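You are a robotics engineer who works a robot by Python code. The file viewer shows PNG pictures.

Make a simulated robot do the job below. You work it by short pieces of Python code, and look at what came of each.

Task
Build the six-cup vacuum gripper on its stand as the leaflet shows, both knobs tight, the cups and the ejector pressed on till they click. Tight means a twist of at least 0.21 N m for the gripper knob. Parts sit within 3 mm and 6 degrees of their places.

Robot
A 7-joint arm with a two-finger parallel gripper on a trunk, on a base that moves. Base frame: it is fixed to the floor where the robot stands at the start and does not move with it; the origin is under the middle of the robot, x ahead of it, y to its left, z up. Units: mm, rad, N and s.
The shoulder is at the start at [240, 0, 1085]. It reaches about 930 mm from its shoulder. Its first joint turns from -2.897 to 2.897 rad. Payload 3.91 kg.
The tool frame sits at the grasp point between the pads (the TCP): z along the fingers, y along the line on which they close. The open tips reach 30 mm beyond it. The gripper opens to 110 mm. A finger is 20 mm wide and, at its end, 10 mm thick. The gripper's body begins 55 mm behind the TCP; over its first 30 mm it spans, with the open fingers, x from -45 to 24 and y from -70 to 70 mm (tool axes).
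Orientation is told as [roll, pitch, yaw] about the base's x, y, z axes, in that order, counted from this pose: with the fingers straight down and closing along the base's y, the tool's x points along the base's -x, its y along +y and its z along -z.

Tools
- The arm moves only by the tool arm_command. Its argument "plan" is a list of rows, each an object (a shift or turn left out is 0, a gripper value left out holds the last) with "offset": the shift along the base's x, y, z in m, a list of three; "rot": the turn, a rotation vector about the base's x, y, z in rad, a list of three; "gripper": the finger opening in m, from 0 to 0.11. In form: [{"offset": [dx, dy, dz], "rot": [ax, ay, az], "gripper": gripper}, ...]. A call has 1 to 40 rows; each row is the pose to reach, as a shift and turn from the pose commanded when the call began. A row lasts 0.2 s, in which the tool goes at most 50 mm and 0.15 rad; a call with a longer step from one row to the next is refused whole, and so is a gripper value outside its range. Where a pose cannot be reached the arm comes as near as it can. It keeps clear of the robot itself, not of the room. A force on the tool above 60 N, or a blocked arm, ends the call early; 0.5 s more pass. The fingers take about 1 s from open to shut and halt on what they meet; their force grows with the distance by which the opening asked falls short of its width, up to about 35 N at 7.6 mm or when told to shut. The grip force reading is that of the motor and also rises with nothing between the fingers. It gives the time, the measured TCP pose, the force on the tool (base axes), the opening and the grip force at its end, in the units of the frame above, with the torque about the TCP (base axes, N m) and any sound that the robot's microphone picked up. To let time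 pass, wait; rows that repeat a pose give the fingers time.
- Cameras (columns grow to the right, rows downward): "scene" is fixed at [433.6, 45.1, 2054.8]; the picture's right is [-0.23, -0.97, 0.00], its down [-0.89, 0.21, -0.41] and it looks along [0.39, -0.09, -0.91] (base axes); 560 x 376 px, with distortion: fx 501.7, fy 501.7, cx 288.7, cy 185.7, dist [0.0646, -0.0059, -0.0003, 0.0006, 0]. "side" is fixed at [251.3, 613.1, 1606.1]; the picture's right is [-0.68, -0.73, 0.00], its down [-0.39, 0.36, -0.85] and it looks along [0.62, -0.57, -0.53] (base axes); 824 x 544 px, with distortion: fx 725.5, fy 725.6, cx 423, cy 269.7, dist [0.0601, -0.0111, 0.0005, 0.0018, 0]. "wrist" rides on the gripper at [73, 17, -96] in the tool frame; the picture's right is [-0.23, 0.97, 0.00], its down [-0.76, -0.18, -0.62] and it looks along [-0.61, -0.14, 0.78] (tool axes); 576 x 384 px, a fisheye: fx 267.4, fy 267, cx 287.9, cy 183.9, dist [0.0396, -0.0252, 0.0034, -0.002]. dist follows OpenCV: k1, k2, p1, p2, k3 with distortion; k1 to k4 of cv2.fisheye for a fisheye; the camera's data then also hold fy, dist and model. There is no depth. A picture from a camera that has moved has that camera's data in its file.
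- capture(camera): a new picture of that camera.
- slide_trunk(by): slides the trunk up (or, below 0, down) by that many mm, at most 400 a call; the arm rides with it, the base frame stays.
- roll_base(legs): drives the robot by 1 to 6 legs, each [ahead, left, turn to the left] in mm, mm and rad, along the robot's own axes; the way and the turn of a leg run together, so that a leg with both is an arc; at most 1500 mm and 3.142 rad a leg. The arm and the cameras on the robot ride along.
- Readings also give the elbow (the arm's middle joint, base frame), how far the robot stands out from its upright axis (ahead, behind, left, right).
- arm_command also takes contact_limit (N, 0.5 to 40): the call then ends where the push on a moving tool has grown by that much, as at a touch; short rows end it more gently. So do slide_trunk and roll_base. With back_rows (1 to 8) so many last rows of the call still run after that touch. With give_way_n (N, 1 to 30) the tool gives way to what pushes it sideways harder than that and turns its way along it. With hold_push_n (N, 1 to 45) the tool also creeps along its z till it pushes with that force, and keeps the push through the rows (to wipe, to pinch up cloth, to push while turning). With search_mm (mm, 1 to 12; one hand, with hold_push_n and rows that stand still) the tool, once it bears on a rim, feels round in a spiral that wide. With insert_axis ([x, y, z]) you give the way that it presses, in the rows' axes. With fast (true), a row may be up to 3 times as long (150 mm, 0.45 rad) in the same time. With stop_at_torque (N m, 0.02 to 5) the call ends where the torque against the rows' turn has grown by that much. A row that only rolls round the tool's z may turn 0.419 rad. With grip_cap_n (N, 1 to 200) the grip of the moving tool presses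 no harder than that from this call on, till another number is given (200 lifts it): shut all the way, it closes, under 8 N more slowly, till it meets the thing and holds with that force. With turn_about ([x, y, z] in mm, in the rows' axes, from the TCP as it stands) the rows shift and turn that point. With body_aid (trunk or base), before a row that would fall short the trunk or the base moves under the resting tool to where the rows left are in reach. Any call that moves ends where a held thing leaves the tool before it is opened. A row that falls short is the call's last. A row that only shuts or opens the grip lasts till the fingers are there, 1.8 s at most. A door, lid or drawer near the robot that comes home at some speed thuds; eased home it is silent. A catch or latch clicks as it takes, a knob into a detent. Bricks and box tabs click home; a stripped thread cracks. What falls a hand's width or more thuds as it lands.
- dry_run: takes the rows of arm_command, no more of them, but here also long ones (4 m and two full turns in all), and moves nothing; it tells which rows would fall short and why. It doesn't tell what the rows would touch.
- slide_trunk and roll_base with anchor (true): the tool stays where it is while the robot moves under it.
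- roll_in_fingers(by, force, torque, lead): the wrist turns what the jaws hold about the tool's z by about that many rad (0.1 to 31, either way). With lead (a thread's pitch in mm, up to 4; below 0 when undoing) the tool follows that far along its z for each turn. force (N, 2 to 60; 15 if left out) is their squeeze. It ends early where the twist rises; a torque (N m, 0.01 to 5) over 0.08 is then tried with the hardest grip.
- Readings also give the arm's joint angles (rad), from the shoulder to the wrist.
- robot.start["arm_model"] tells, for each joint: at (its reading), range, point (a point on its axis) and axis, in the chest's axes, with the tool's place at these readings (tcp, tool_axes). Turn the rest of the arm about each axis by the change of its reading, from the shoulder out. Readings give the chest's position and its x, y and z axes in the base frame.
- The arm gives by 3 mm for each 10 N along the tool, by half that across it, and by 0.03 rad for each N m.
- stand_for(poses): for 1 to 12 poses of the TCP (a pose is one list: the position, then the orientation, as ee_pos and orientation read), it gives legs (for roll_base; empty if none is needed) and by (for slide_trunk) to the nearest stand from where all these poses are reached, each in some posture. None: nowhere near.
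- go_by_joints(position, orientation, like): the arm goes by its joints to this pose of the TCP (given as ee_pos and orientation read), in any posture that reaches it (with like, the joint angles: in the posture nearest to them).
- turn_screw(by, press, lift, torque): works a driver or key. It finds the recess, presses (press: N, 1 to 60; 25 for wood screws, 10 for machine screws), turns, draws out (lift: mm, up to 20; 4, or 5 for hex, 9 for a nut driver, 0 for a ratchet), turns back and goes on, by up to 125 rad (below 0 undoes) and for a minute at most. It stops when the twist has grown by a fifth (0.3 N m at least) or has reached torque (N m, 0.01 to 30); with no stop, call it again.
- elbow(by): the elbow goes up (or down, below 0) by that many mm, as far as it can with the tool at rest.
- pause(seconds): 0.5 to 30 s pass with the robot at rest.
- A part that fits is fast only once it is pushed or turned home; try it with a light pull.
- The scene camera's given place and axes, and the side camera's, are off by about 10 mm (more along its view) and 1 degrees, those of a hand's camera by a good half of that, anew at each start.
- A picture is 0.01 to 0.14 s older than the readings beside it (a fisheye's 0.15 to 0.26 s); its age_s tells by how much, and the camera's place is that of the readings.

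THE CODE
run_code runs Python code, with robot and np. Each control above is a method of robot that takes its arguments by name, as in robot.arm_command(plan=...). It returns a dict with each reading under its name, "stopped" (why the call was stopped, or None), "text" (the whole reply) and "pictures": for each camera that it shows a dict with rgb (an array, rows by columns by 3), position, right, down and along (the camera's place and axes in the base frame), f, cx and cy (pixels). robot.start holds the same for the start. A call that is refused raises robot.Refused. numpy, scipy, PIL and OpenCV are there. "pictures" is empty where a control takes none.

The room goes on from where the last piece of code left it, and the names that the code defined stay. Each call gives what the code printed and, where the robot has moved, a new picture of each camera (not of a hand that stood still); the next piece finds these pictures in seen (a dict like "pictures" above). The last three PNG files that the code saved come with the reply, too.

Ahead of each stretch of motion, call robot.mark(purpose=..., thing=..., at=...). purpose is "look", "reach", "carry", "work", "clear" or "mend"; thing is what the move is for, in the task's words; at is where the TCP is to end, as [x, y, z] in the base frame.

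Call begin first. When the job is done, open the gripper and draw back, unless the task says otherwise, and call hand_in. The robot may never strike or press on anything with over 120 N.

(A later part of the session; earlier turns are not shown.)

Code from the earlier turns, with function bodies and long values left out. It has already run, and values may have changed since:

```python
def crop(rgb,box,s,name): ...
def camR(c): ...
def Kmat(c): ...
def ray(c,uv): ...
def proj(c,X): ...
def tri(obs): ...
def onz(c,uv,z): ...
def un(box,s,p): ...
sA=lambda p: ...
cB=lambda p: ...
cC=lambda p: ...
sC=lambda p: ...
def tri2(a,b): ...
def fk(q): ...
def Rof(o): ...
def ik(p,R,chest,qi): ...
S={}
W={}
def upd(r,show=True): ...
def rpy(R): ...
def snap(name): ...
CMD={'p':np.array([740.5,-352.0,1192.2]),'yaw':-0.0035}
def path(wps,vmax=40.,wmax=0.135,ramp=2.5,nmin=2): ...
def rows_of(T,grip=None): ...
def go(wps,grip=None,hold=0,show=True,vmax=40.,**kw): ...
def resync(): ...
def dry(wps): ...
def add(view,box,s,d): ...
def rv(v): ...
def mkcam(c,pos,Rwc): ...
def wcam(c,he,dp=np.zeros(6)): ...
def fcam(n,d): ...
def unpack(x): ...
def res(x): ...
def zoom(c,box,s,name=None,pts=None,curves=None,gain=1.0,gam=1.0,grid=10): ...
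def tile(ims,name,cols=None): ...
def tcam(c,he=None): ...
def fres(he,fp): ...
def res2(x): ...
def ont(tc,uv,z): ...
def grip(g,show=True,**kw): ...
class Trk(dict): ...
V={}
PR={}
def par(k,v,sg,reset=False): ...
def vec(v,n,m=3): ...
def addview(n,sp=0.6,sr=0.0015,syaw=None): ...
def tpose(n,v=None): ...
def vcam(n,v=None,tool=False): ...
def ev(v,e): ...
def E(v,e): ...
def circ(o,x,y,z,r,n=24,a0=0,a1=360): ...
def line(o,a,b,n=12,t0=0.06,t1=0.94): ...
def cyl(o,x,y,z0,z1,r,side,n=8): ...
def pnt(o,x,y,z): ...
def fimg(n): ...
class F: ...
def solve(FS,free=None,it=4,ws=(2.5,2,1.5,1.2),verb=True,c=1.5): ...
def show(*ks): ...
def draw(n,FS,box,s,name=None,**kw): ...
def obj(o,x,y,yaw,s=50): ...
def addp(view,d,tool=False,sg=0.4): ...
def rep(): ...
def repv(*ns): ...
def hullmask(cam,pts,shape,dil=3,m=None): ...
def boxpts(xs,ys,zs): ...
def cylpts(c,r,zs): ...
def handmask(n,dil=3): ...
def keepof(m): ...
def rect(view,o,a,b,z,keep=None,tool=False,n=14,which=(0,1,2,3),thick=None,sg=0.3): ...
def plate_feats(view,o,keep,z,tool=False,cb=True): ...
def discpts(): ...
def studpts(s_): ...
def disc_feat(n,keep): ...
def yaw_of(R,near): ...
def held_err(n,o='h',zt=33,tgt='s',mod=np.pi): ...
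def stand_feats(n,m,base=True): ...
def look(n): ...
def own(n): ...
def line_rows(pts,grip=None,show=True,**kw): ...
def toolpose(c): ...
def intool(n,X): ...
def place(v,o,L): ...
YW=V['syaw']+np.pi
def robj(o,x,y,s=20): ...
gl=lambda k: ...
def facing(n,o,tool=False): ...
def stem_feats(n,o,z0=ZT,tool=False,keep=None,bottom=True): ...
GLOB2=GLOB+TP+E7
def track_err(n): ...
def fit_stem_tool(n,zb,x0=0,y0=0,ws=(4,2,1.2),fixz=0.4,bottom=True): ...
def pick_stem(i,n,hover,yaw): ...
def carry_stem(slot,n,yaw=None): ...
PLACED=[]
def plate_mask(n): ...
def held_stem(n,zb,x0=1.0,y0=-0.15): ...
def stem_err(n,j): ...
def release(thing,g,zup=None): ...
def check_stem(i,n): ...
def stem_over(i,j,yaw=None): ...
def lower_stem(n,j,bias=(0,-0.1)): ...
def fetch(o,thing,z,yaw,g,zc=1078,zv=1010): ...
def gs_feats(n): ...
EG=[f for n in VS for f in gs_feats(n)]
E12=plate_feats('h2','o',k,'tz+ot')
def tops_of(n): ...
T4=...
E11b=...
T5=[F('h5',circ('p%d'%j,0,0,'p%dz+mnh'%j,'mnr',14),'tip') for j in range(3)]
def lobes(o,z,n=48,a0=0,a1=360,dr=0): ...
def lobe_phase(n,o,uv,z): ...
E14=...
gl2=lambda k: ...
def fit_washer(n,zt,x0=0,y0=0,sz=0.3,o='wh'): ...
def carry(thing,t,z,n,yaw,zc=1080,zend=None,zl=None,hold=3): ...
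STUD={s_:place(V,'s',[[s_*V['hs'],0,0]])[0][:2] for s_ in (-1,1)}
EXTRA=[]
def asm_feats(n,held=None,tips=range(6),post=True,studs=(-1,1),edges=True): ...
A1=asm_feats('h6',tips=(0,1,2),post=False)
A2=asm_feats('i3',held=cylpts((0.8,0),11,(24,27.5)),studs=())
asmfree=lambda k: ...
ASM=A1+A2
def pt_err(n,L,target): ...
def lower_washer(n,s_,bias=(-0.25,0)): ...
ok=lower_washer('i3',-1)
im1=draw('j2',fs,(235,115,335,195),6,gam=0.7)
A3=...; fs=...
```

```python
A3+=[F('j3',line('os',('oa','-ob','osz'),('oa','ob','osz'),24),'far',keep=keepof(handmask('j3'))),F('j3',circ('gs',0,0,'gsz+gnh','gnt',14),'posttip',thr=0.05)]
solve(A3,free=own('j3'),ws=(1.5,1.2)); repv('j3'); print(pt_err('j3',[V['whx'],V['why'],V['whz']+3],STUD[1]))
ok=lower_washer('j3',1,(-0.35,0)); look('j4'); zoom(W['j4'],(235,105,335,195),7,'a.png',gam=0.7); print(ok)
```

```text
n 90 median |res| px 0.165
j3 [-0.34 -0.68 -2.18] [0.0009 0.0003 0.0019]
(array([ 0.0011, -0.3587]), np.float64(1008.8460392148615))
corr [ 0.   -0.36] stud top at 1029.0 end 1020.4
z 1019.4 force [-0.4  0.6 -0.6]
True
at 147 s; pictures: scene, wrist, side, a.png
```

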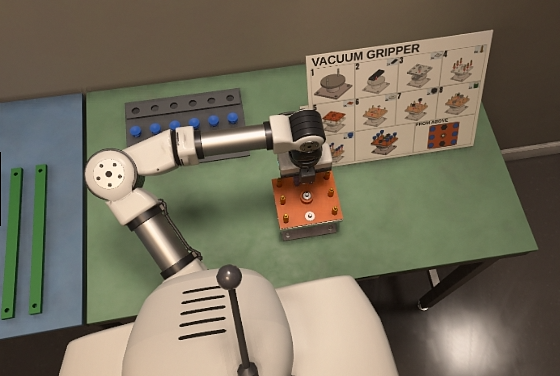

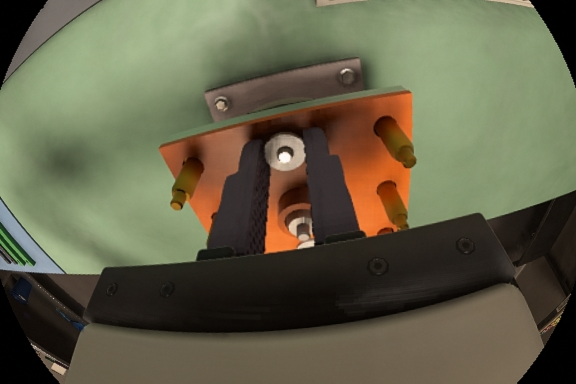

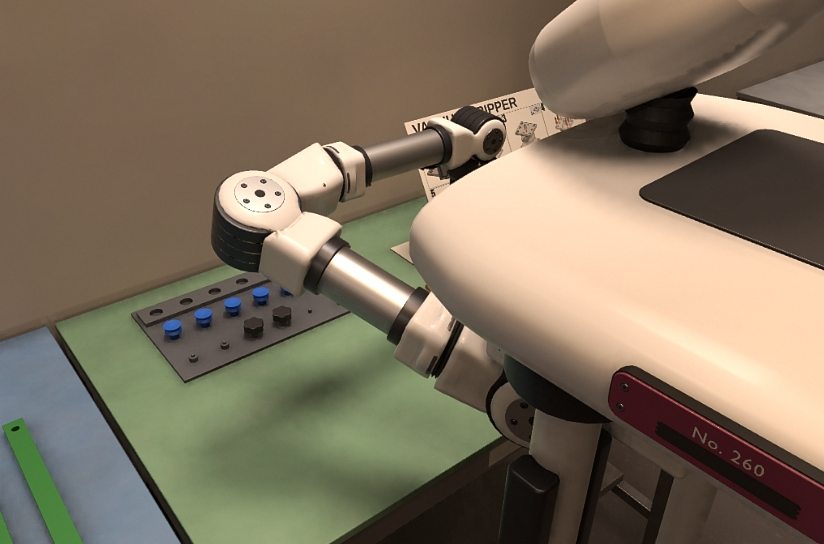

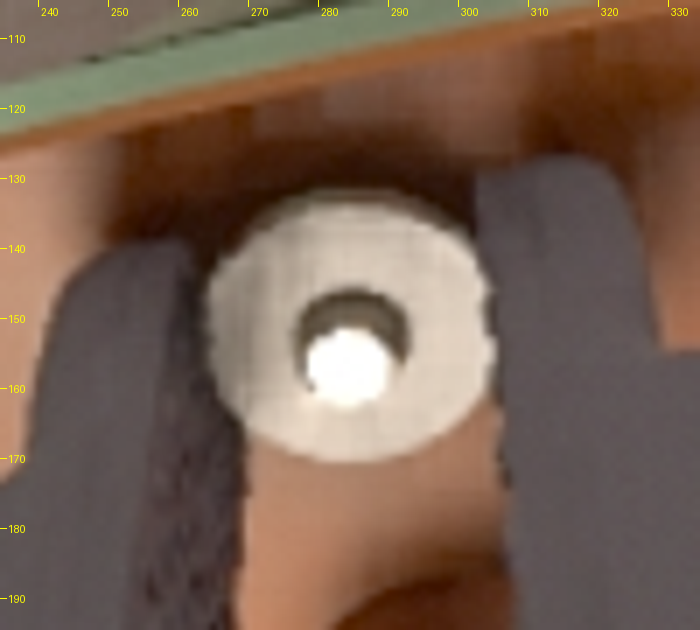

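```python
import time
t0=time.time()
Vsave=dict(V); PRsave=dict(PR)
TR=[F(n,line('t',(0,'-tb','tz'),(130,'-tb','tz'),14),'te') for n in ('h4','h5','h6','c3','c4')]
for n in ('h4','h5','h6','i3','j3'):
    for i in range(3): PR[n+'p%d'%i]=(0,0.6)
EG2=[f for f in EG if f.tag not in ('oedge0','oedge1','oedge2','oedge3') or True]
ALL=GLOB2+EG+E11b+T4+T5+ASM+E14+E12+A3+TR
for k in ('gsz','osz'): PR[k]=(V[k],2)
for j in range(6): PR['p%dz'%j]=(977.5,1.5)
solve(ALL,free=lambda k:not k.startswith(('mh','wh','gh','ohx','ohy','ohz','oht')),ws=(1.5,),it=4)
show('hp0','hp1','hp2','hr0','hr1','hr2','df','dcx','dcy','fz','fw','fg'); show('sx','sy','syaw','hs','stz','sdz','gsx','gsy','gsz','osx','osy','osz','gt','ot','cby','cbx','ga','gb','hx','hy')
repv('a5','a6','b1','b2','b3','c1','c2','c3','c4','d1','d3','f1','f3','h1','h2','h4','h5','h6','i1','i3','j3'); print(time.time()-t0)
cs_=robot.capture(camera='side')['pictures']['side']
zoom(cs_,(150,255,360,375),7,'a.png',gam=0.6)
```

```text
n 4779 median |res| px 0.125
hp0=-1.07(0.20)  hp1=0.10(0.13)  hp2=0.72(0.27)  hr0=-0.0079(0.0008)  hr1=0.0017(0.0007)  hr2=-0.0020(0.0010)  df=0.05(0.11)  dcx=0.14(0.21)  dcy=0.18(0.18)  fz=28.50(0.38)  fw=9.59(0.11)  fg=0.45(0.14)
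sx=855.41(0.17)  sy=-90.99(0.16)  syaw=-0.0684(0.0010)  hs=45.03(0.05)  stz=1000.30(0.20)  sdz=959.38(0.19)  gsx=854.71(0.17)  gsy=-91.31(0.16)  gsz=983.19(0.20)  osx=855.48(0.17)  osy=-91.18(0.16)  osz=988.13(0.20)  gt=11.67(0.16)  ot=4.97(0.19)  cby=55.94(0.06)  cbx=44.51(0.05)  ga=62.01(0.06)  gb=71.98(0.07)  hx=-0.83(0.19)  hy=-0.15(0.10)
a5 [-0.55 -0.09 -0.34] [-0.0005  0.0008 -0.0005]
a6 [ 0.11  0.2  -0.02] [0.0002 0.0006 0.0009]
b1 [0.23 0.72 0.52] [-0.0025  0.0007 -0.0016]
b2 [-0.15  0.35  0.39] [ 0.0021  0.0012 -0.0004]
b3 [ 0.43  0.14 -0.11] [-0.0004 -0.0012 -0.0009]
c1 [-0.41  0.2   0.84] [ 0.0013 -0.0004  0.0001]
c2 [-0.06  0.32  0.47] [ 0.0007 -0.0002  0.0005]
c3 [0.01 0.19 0.14] [ 0.0003 -0.0001  0.0001]
c4 [0.   0.05 0.04] [ 0.     -0.0004  0.0004]
d1 [0.25 0.06 0.39] [-0.0002 -0.0002 -0.0034]
d3 [-0.14  0.53  0.66] [ 0.     -0.0009  0.0005]
f1 [ 0.09  0.25 -0.73] [ 0.0009 -0.0003 -0.0003]
f3 [ 0.01 -0.76 -0.15] [-0.0004  0.0009 -0.0012]
h1 [-0.25 -0.16  0.33] [-0.0022 -0.0003  0.0015]
h2 [ 0.38 -0.47  0.09] [0.0005 0.     0.0016]
h4 [-0.86 -0.75 -0.16] [-0.0008  0.0003 -0.0001]
h5 [-0.7  -0.11  0.01] [-0.0005 -0.0001 -0.0002]
h6 [-1.07 -0.73 -0.81] [-0.     -0.0007  0.0001]
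i1 [-0.29 -0.25 -0.49] [-0.0007  0.0009  0.0005]
i3 [-0.28 -0.16 -0.56] [-0.0008  0.0009 -0.0001]
j3 [-0.24 -0.21 -1.31] [ 0.0004 -0.0008  0.0013]
19.46946907043457
at 147 s; pictures: a.png
```

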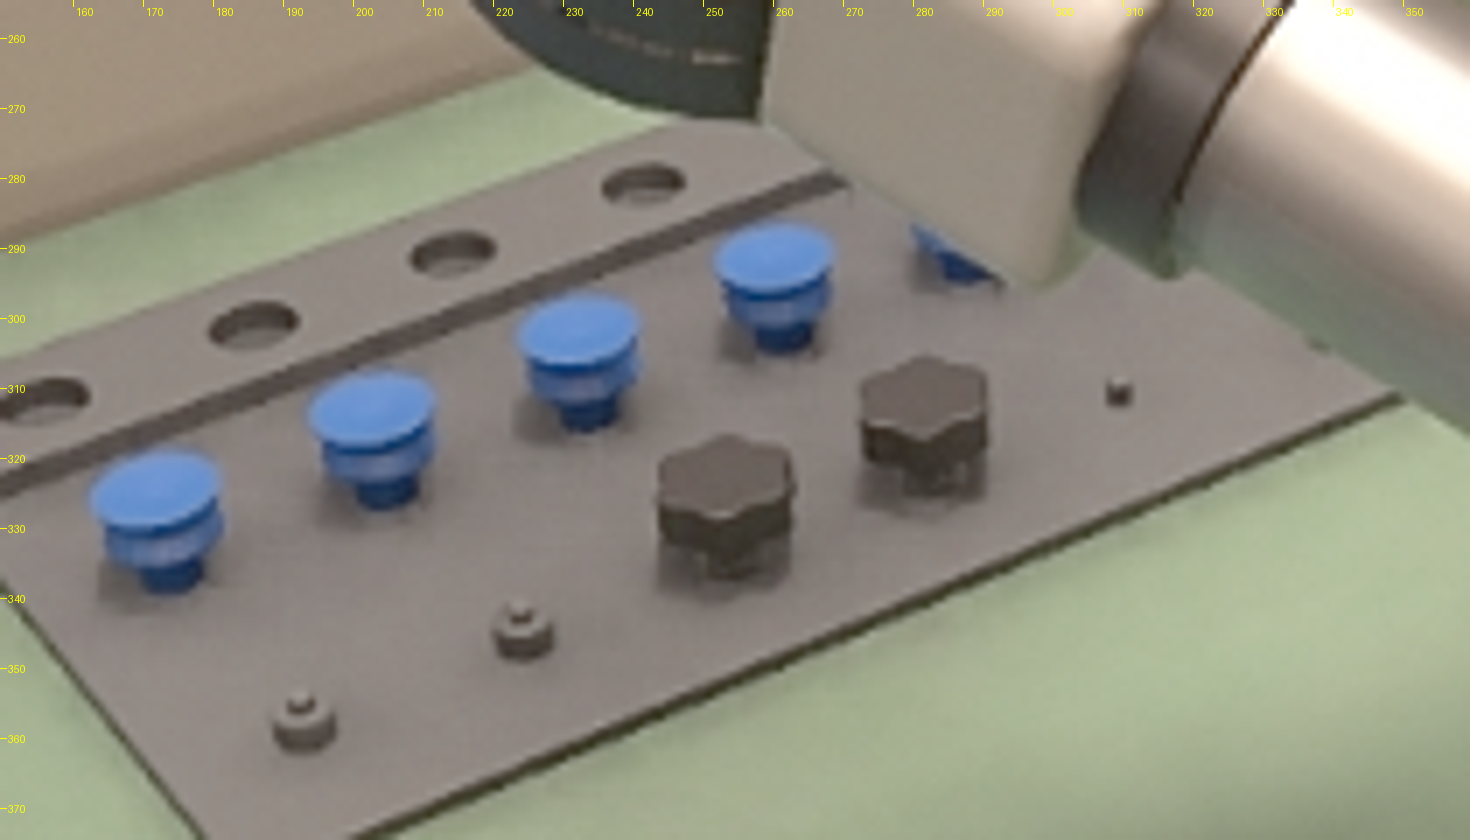

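```python
STUD={s_:place(V,'s',[[s_*V['hs'],0,0]])[0][:2] for s_ in (-1,1)}; print(STUD); show('k1x','k1y','k1ph','k2x','k2y','k2ph','kz')
release('washer',38)
YK=V['k1ph']+np.pi/6-np.pi/2+5*np.pi/3; print(YK)
def fetch_b(o,thing,z,yaw,g,b=(0.6,0.2),**kw):
    V[o+'x']+=b[0]; V[o+'y']+=b[1]
    try: fetch(o,thing,z,yaw,g,**kw)
    finally: V[o+'x']-=b[0]; V[o+'y']-=b[1]
fetch_b('k1','knob',950,YK,38,zv=1005)
def fit_knob(n,zt,x0=0,y0=0,ph=0.,sz=0.6):
    robj('kk',x0,y0,3); par('kkz',zt,sz,True); par('kkph',ph,0.2,True)
    fs=[F(n,lobes('kk','kkz',60),'k',True,keep=keepof(handmask(n,0)),thr=0.012)]
    solve(fs,free=lambda k:k.startswith('kk'),ws=(3,2,1.2),verb=False)
    rr=fs[0].res(V)*fs[0].sg; print('knob in tool',np.round([V['kkx'],V['kky'],V['kkz'],V['kkph']],3),'n',len(rr),'med',np.median(np.abs(rr)).round(2))
    return fs
look('k1a'); t=intool('k1a',[V['k1x'],V['k1y'],V['kz']]); print(t,S['force'])
fs=fit_knob('k1a',t[2],t[0],t[1]); draw('k1a',fs,(225,105,345,205),7,'a.png',gam=0.6)
```

```text
{-1: array([810.4834, -87.91  ]), 1: array([900.3336, -94.0625])}
k1x=1085.86(0.37)  k1y=186.67(0.34)  k1ph=-0.59(0.01)  k2x=1082.57(0.36)  k2y=136.97(0.31)  k2ph=-0.59(0.01)  kz=929.28(0.33)
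3.5977208823162794
[-1.3602 -0.448  19.2943] [0.2 0.  0.3]
knob in tool [-2.351 -0.146 19.831  0.005] n 59 med 0.22
at 151 s; pictures: scene, wrist, side, a.png
```

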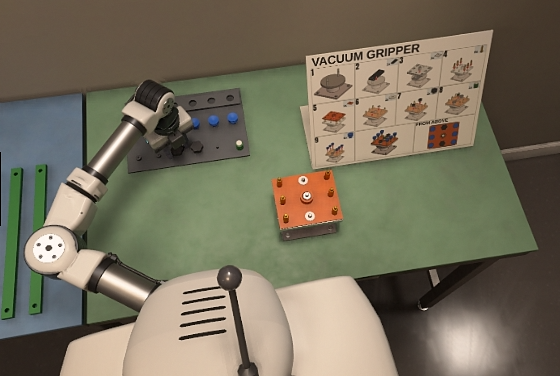

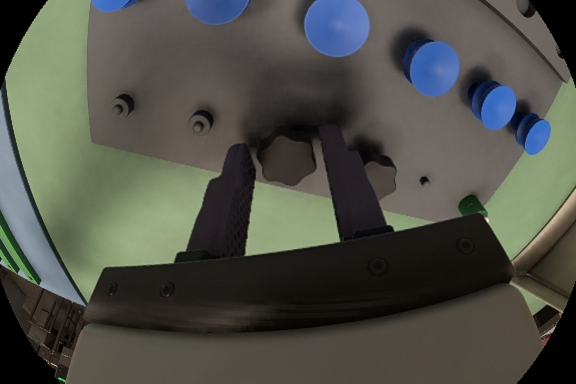

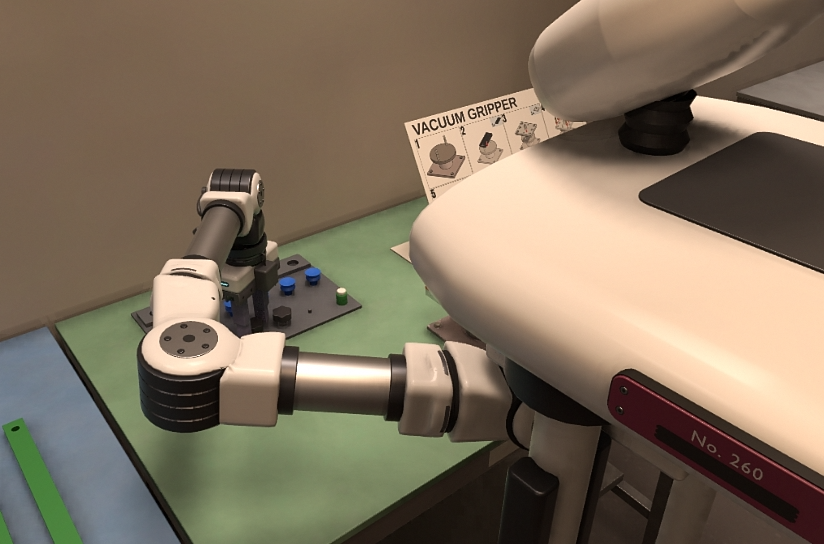

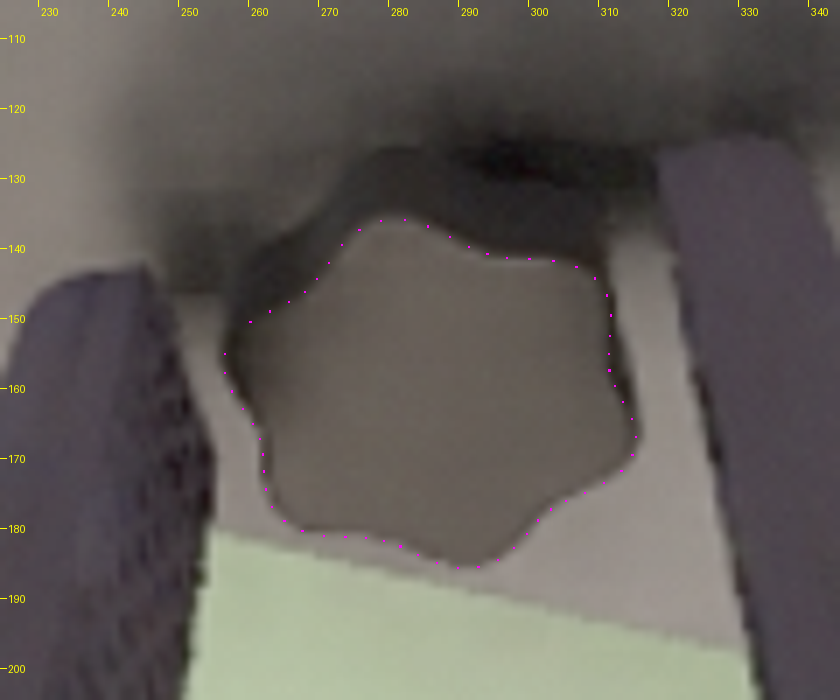

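```python
def tool_shift(dx,dy):
    y=CMD['yaw']; return dx*np.array([-np.cos(y),-np.sin(y)])+dy*np.array([-np.sin(y),np.cos(y)])
d=tool_shift(-2.0,0.1); x,y,z=CMD['p'][0]+d[0],CMD['p'][1]+d[1],CMD['p'][2]
line_rows([(x,y,z,YK)]*2,show=False); grip(0)
YS=3.95
if 24<S['grip_width']<29.5:
    carry('knob',STUD[1],1056,'k1b',YS,zc=1088,zend=1045,hold=4)
    fs=fit_knob('k1b',19.7,-0.3,-0.2,sz=0.3)
    for i in range(3): PR['k1bp%d'%i]=(0,1.0)
    A4=asm_feats('k1b',held=cylpts((0,0),16,(19,31))+cylpts((0,0),9,(45,)),studs=()); solve(A4,free=own('k1b'),ws=(4,2,1.2)); repv('k1b')
    print(pt_err('k1b',[V['kkx'],V['kky'],V['kkz']+24.9],STUD[1]),track_err('k1b'),rpy(tpose('k1b')[1]))
    draw('k1b',fs,(225,95,345,205),6,'a.png',gam=0.6); draw('k1b',A4,(100,20,476,260),3.5,'b.png',gam=0.8)
```

```text
time_s: 152.3 | ee_pos: [1086.0, 185.4, 948.4] | orientation: [0.004, 0.002, -2.686] | force: [0.2, 1.4, -0.5] | mean force: [0.27, -0.36, 0.12] | moment: [0.01, -0.01, 0.03] | grip_width: 28.1 | gripper_force: 34.5 | joint angles: [-1.042, 1.7, 1.503, 1.792, 1.431, 1.602, -1.215] | elbow: [801.4, 409.2, 1134.8] | joints allow a turn about the tool's z of: [4.189, -1.92]
   fk [1085.91  185.42  949.04] [ 0.0053  0.0034 -2.6873] chest [ 488.9  119.6 1086.8]
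time_s: 156.0 | ee_pos: [900.5, -93.4, 1055.2] | orientation: [0.009, 0.002, -2.331] | force: [0.1, 0.0, -0.1] | mean force: [0.12, 0.09, -0.18] | moment: [0.02, 0.01, 0.01] | grip_width: 28.0 | gripper_force: 35.3 | joint angles: [-0.569, 1.96, 1.283, 2.117, 1.098, 1.595, -2.426] | elbow: [887.6, 268.9, 1231.7] | joints allow a turn about the tool's z of: [5.585, -0.698]
   fk [ 901.17  -92.72 1055.83] [ 0.0067  0.0017 -2.331 ] chest [ 488.5  121.  1088.8]
knob in tool [ 1.009 -0.108 19.382  0.009] n 38 med 0.17
n 82 median |res| px 0.098
k1b [-0.41  0.43 -0.33] [-0.0009 -0.0009  0.0005]
(array([-1.0525, -1.6408]), np.float64(1010.9426986572927)) [ 0.1123  1.0507 -0.778 ] [ 0.0086  0.0015 -2.3306]
at 156 s; pictures: scene, wrist, side, a.png, b.png
```

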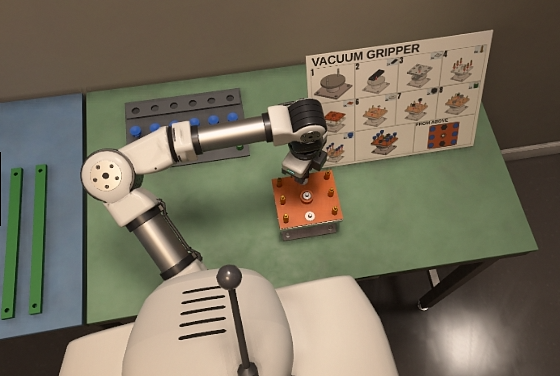

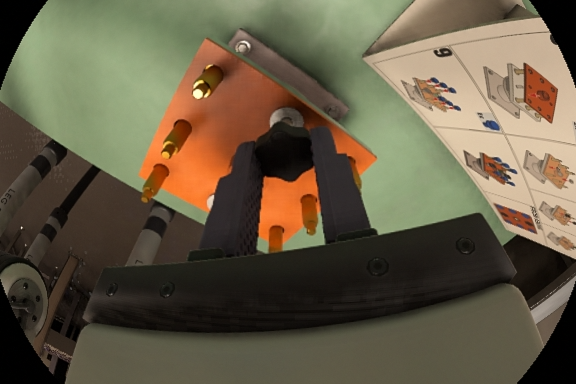

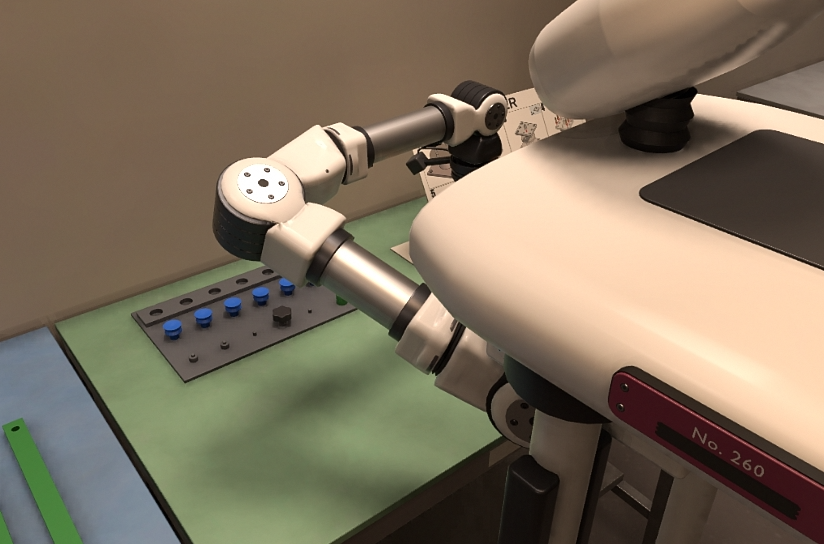

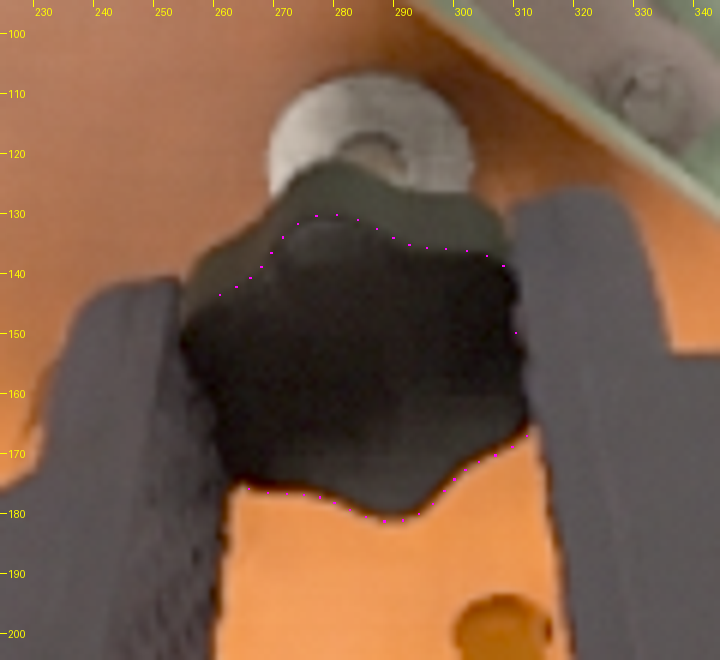

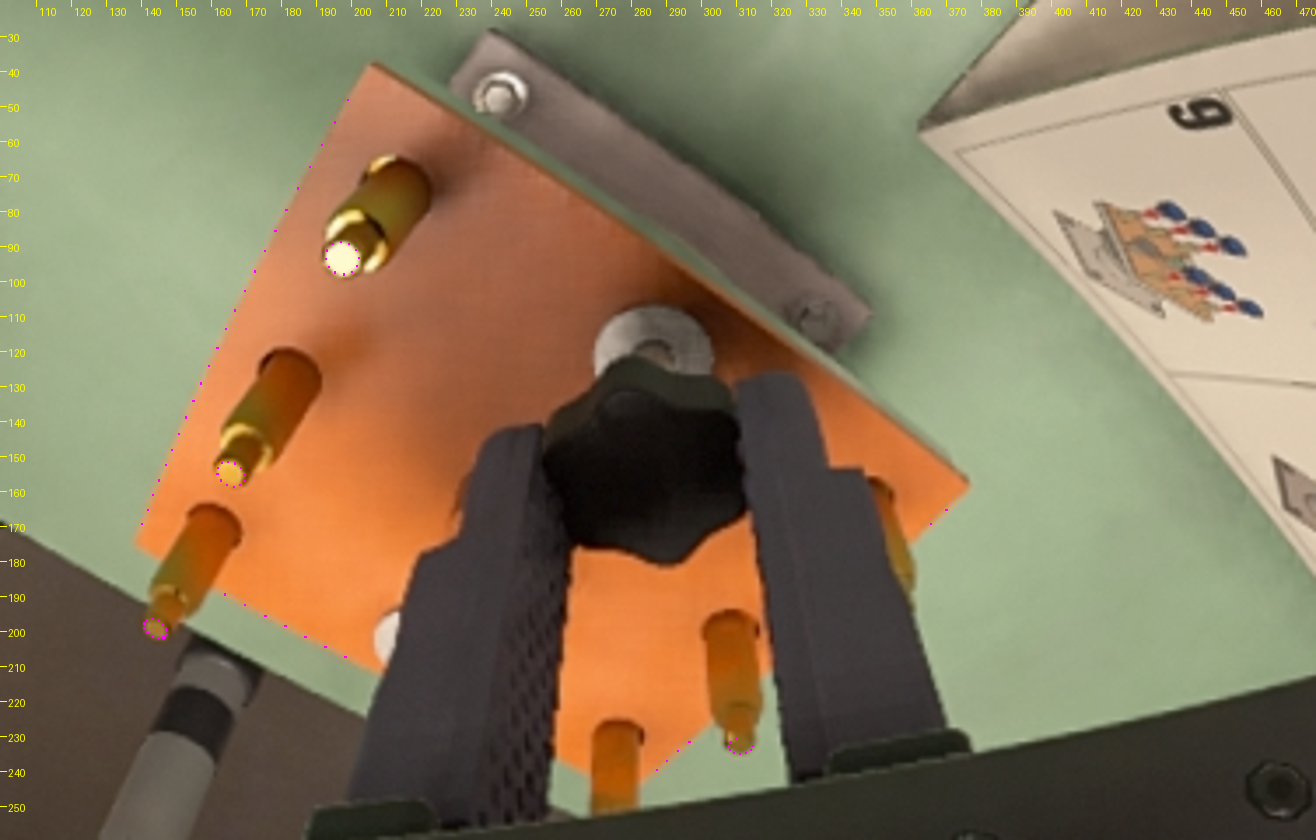

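```python
e,zb=pt_err('k1b',[V['kkx'],V['kky'],V['kkz']+24.9],STUD[1]); x,y,yw=CMD['p'][0]+e[0]-0.15,CMD['p'][1]+e[1],CMD['yaw']; zs=CMD['p'][2]-(zb-V['stz']); print(zs)
r=line_rows([(x,y,z,yw) for z in (zs+7,zs+4,zs+2,zs+0.5,zs-1,zs-2.5,zs-4,zs-5.5,zs-5.5)],contact_limit=4)
if r['stopped']: CMD['p'][:2]=x,y; CMD['yaw']=yw
def knob_look(n,s_,z=None):
    look(n); fs=fit_knob(n,V['kkz'] if z is None else z,V['kkx'],V['kky'],V['kkph'],sz=0.2 if z is None else 1.5)
    for i in range(3): PR[n+'p%d'%i]=(0,1.0)
    A=asm_feats(n,held=cylpts((0,0),16,(19,31))+cylpts((0,0),9,(45,)),studs=()); solve(A,free=own(n),ws=(4,2,1.2),verb=False); repv(n)
    print('knob err, bottom z',pt_err(n,[V['kkx'],V['kky'],V['kkz']+24.9],STUD[s_]),'track',track_err(n).round(2),rpy(tpose(n)[1]))
    draw(n,fs+A,(130,20,440,250),3.6,'a.png',gam=0.7)
knob_look('k1c',1)
```

```text
1045.3570071358517
time_s: 158.0 | ee_pos: [899.7, -95.6, 1039.8] | orientation: [0.009, 0.003, -2.331] | force: [2.0, -0.3, -0.2] | moment: [0.14, 0.01, 0.02] | grip_width: 28.0 | gripper_force: 35.1 | joint angles: [-0.562, 1.948, 1.316, 2.14, 1.127, 1.567, -2.438] | elbow: [886.5, 266.6, 1231.9] | joints allow a turn about the tool's z of: [5.585, -0.524]
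   fk [ 899.78  -94.69 1039.7 ] [ 0.0078  0.0031 -2.334 ] chest [ 488.7  121.  1088.8]
knob in tool [ 1.063 -0.081 19.262  0.006] n 38 med 0.15
k1c [-0.4   0.99  0.7 ] [-0.0014 -0.0007  0.0013]
knob err, bottom z (array([ 0.2761, -0.2711]), np.float64(996.1080524897493)) track [-0.11  1.3   0.41] [ 0.0093  0.0022 -2.3318]
at 158 s; pictures: scene, wrist, side, a.png
```

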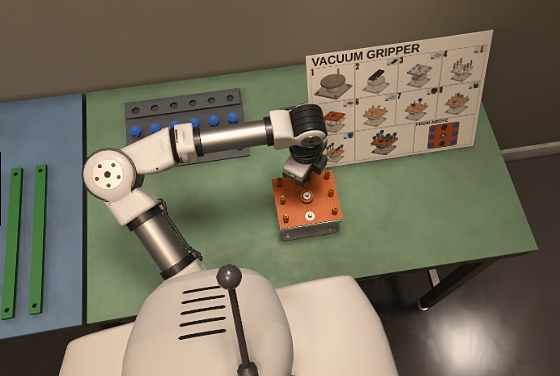

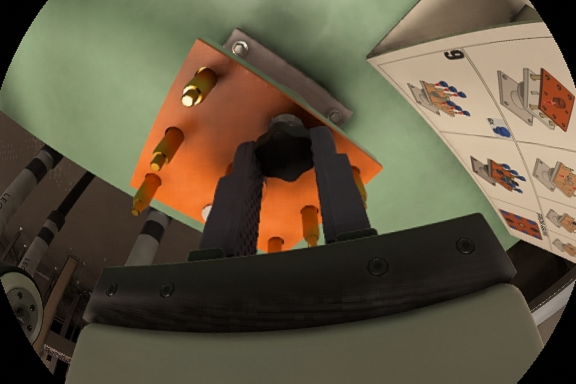

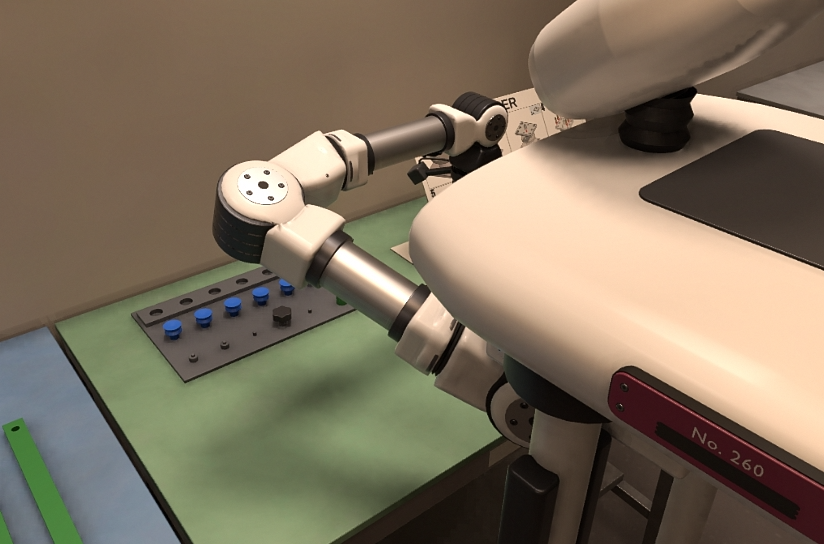

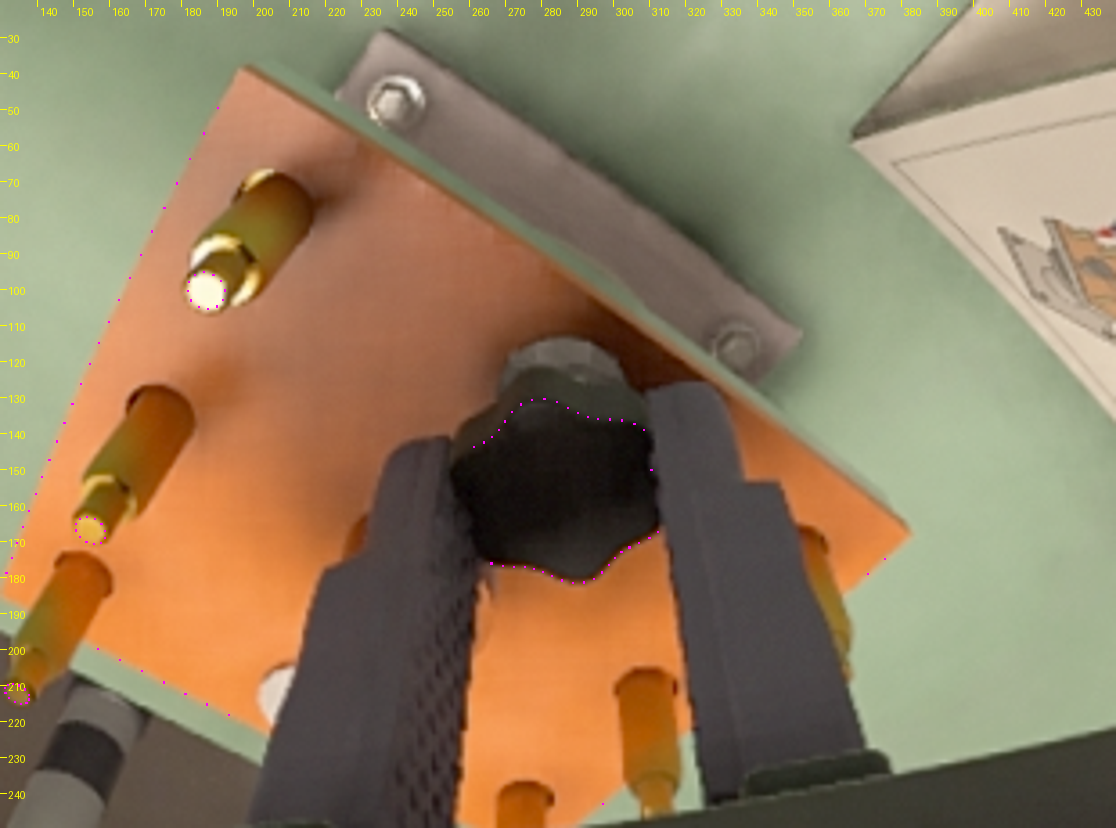

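```python
robot.mark(purpose='work',thing='knob',at=[900.3,-94,1035])
def turn(ang,ecc=(0,0),step=0.36,**kw):
    n=int(np.ceil(abs(ang)/step))+1; v=np.minimum(1,np.minimum((np.arange(n)+.5)/1.5,(n-np.arange(n)-.5)/1.5)); a=np.cumsum(v)/v.sum()*ang
    rows=[{'rot':[0.,0.,float(t)]} for t in a]+[{'rot':[0.,0.,float(ang)]}]*2
    d=tool_shift(*ecc)
    if np.linalg.norm(d)>0: kw['turn_about']=[float(d[0]),float(d[1]),0.]
    r=upd(robot.arm_command(plan=rows,**kw))
    if r['stopped'] is None:
        CMD['yaw']+=ang; CMD['p'][:2]+=d-tool_shift(*ecc); CMD['p'][2]=S['ee_pos'][2]
    else:
        print('STOPPED',r['stopped']); CMD['yaw']+=ang/2; resync()
    return r
try:
    r=turn(-5.236,(1.2,0),hold_push_n=4,stop_at_torque=0.15)
    knob_look('k1d',1)
except robot.Refused as ex: print('refused',ex)
```

```text
time_s: 161.8 | ee_pos: [900.7, -95.2, 1038.7] | orientation: [0.007, 0.002, -1.283] | force: [2.8, -0.5, 2.1] | mean force: [3.1, -1.34, 4.45] | moment: [0.1, 0.03, 0.01] | grip_width: 28.0 | gripper_force: 34.9 | joint angles: [-0.38, 1.496, 1.077, 2.133, 1.365, 2.032, 2.639] | elbow: [934.7, 224.3, 1077.0] | joints allow a turn about the tool's z of: [0.349, -5.76]
   fk [ 901.48  -94.94 1038.63] [ 0.0076  0.0025 -1.2819] chest [ 488.6  121.  1088.8]
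knob in tool [ 1.019 -0.007 19.306 -0.002] n 39 med 0.2
k1d [-0.87  0.57 -0.37] [-0.0006 -0.0016  0.0079]
knob err, bottom z (array([-0.0278, -0.4863]), np.float64(994.017234534167)) track [ 0.02  1.28 -0.48] [ 0.0086  0.0011 -1.2741]
at 162 s; pictures: scene, wrist, side, a.png
```

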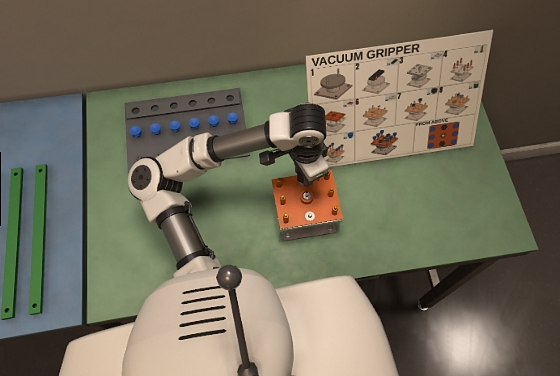

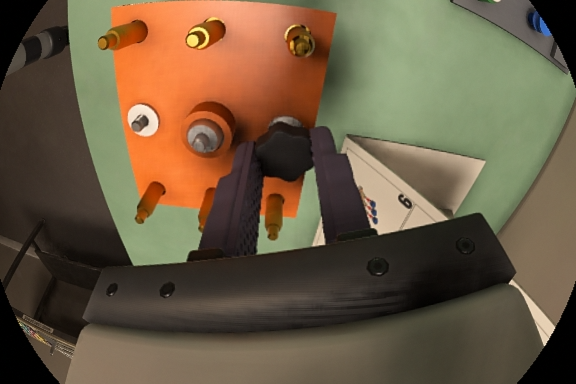

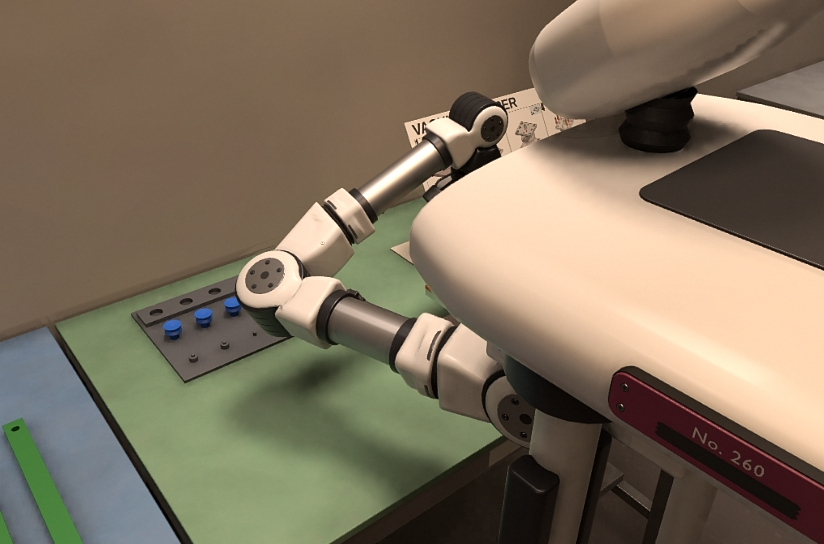

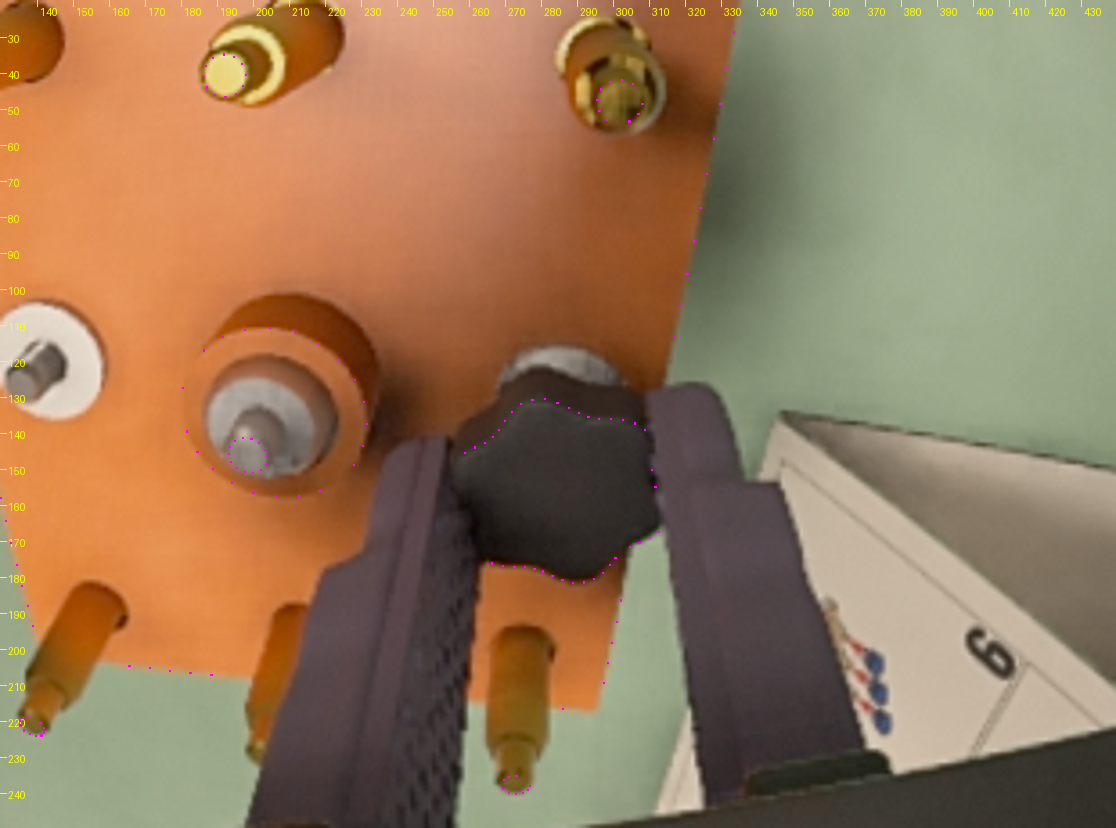

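```python
def swing_back(ang,shift,g=37):
    off=[float(s_/1000) for s_ in shift]
    n=int(np.ceil(abs(ang)/0.38))+1; v=np.minimum(1,np.minimum((np.arange(n)+.5)/1.5,(n-np.arange(n)-.5)/1.5)); a=np.cumsum(v)/v.sum()*ang
    o0=[0,0,off[2]]
    rows=[{'offset':o0,'gripper':g/1000},{'offset':o0,'gripper':g/1000},{'offset':o0,'gripper':g/1000},{'offset':off}]+[{'offset':off,'rot':[0.,0.,float(t)]} for t in a]
    rows+=[rows[-1]]*2
    r=upd(robot.arm_command(plan=rows)); CMD['p']+=np.array(shift); CMD['yaw']+=ang; return r
d=tool_shift(1.1,0)+[0.4,-0.2]; CMD['p'][2]-=1.3
r=swing_back(np.pi,[d[0],d[1],1.3])
look('k1e'); fs=fit_knob('k1e',19.3,0,0,0,sz=0.8)
A=asm_feats('k1e',held=cylpts((0,0),16,(19,31))+cylpts((0,0),9,(45,)),studs=()); solve(A,free=own('k1e'),ws=(4,2,1.2),verb=False); repv('k1e')
print(pt_err('k1e',[0,0,25],STUD[1]),track_err('k1e'))
draw('k1e',fs+A,(130,20,440,250),3.6,'a.png',gam=0.7)
```

```text
time_s: 165.2 | ee_pos: [901.4, -93.7, 1038.5] | orientation: [0.006, -0.001, 1.862] | force: [0.0, -0.8, 0.3] | mean force: [0.0, -0.36, -0.03] | moment: [-0.01, 0.02, 0.0] | grip_width: 36.9 | gripper_force: 0.1 | joint angles: [-0.555, 1.918, 1.302, 2.128, 1.131, 1.6, -0.351] | elbow: [891.3, 266.0, 1219.2] | joints allow a turn about the tool's z of: [3.491, -2.793]
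   fk [ 901.2   -94.16 1038.8 ] [0.006  0.0009 1.8612] chest [ 488.6  120.6 1086.1]
knob in tool [-0.212 -0.2   18.277  0.01 ] n 51 med 0.15
k1e [-0.8  -1.5   0.21] [-0.0006 -0.0004 -0.0033]
(array([0.0957, 1.6805]), np.float64(1013.8707071987782)) [-0.0181 -0.545   0.1703]
at 165 s; pictures: scene, wrist, side, a.png
```

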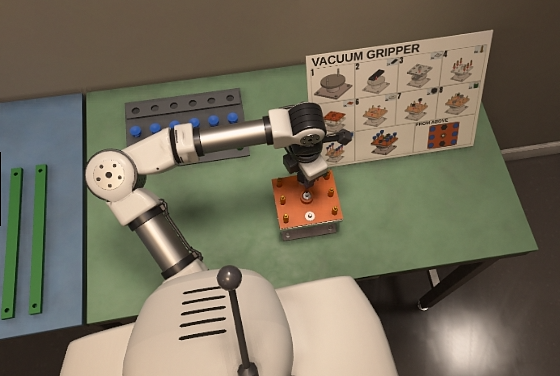

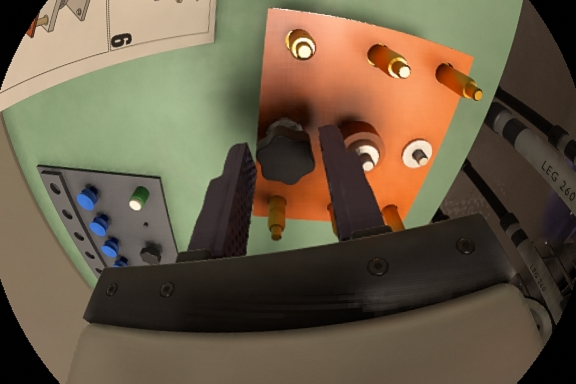

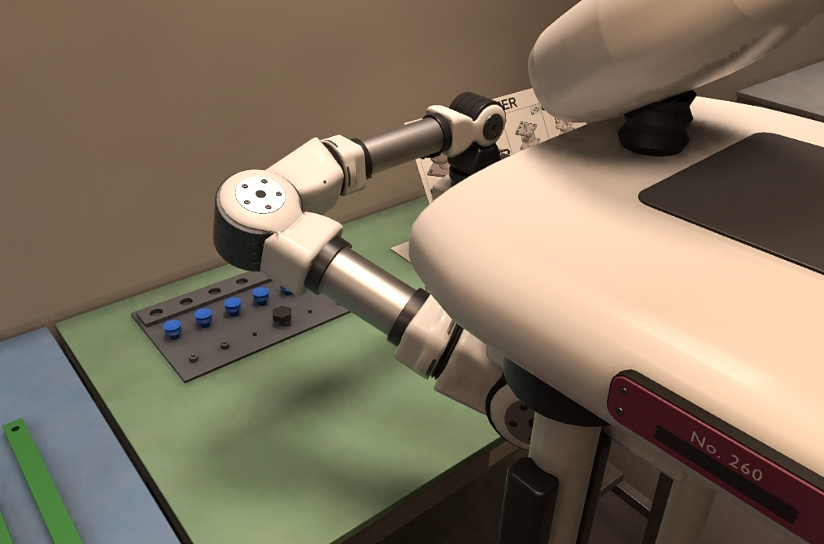

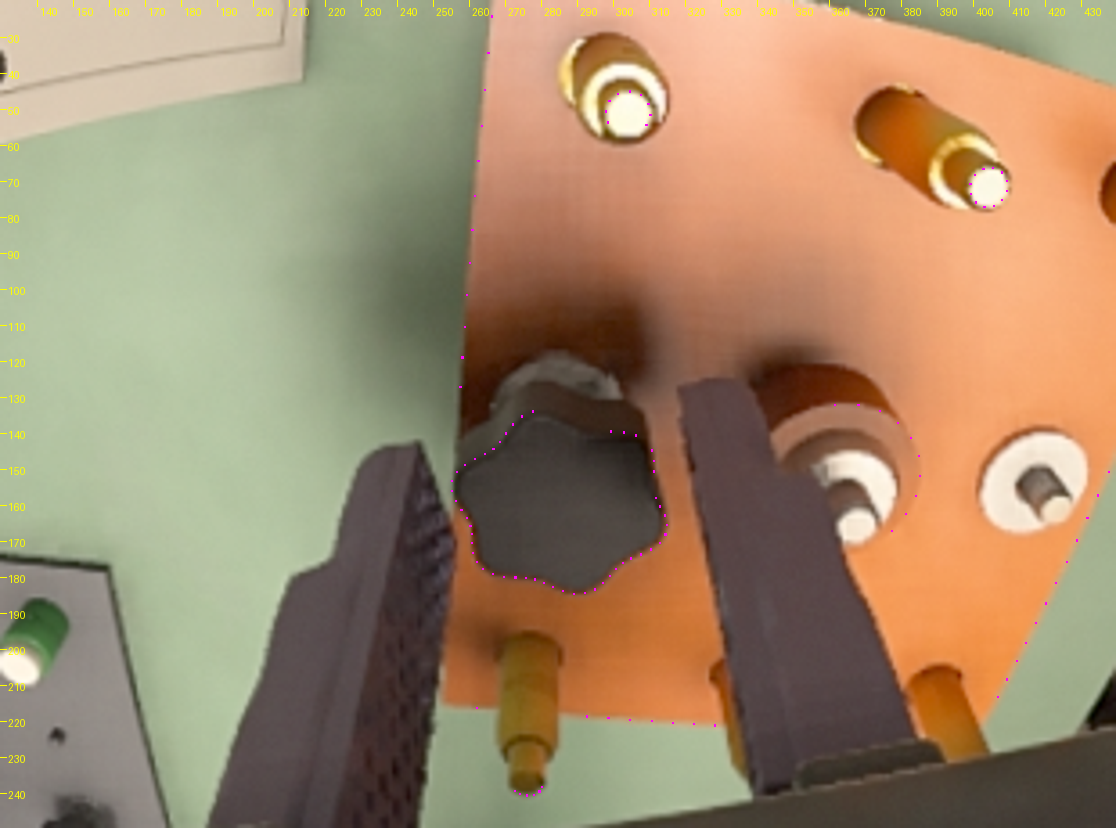

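```python
r=upd(robot.roll_in_fingers(by=22,force=15,torque=0.3,lead=1.25))
print({k:v for k,v in r.items() if k not in ('pictures','text')})
```

```text
time_s: 225.5 | ee_pos: [901.3, -94.4, 1033.0] | orientation: [-0.002, 0.013, -1.286] | force: [-0.9, 0.1, 0.0] | mean force: [0.13, 0.01, -0.05] | moment: [0.01, 0.02, 0.01] | grip_width: 44.6 | gripper_force: 0.0 | joint angles: [-0.429, 1.59, 1.143, 2.129, 1.309, 1.93, 2.67] | elbow: [929.3, 240.2, 1110.4] | fingers rolled: 18.85 | strokes: 7
   fk [ 900.75  -94.13 1033.58] [-0.0018  0.0127 -1.284 ] chest [ 488.   120.6 1085.6]
{'stopped': None, 'time_s': 225.5, 'ee_pos': [901.3, -94.4, 1033.0], 'orientation': [-0.002, 0.013, -1.286], 'force': [-0.9, 0.1, 0.0], 'mean force': [0.13, 0.01, -0.05], 'moment': [0.01, 0.02, 0.01], 'grip_width': 44.6, 'gripper_force': 0.0, 'joint angles': [-0.429, 1.59, 1.143, 2.129, 1.309, 1.93, 2.67], 'elbow': [929.3, 240.2, 1110.4], 'trunk travel left (down, up)': [-601.0, 81.0], 'robot x, y, heading': [347.8, 122.2, -0.002], 'stands out': [646.0, 340.0, 340.0, 340.0], 'chest position': [488.0, 120.6, 1085.6], 'chest axes': [[1.0, -0.0035, 0.0], [0.0035, 1.0, 0.0], [0.0, 0.0, 1.0]], 'fingers rolled': 18.85, 'strokes': 7}
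at 226 s; pictures: scene, wrist, side
```

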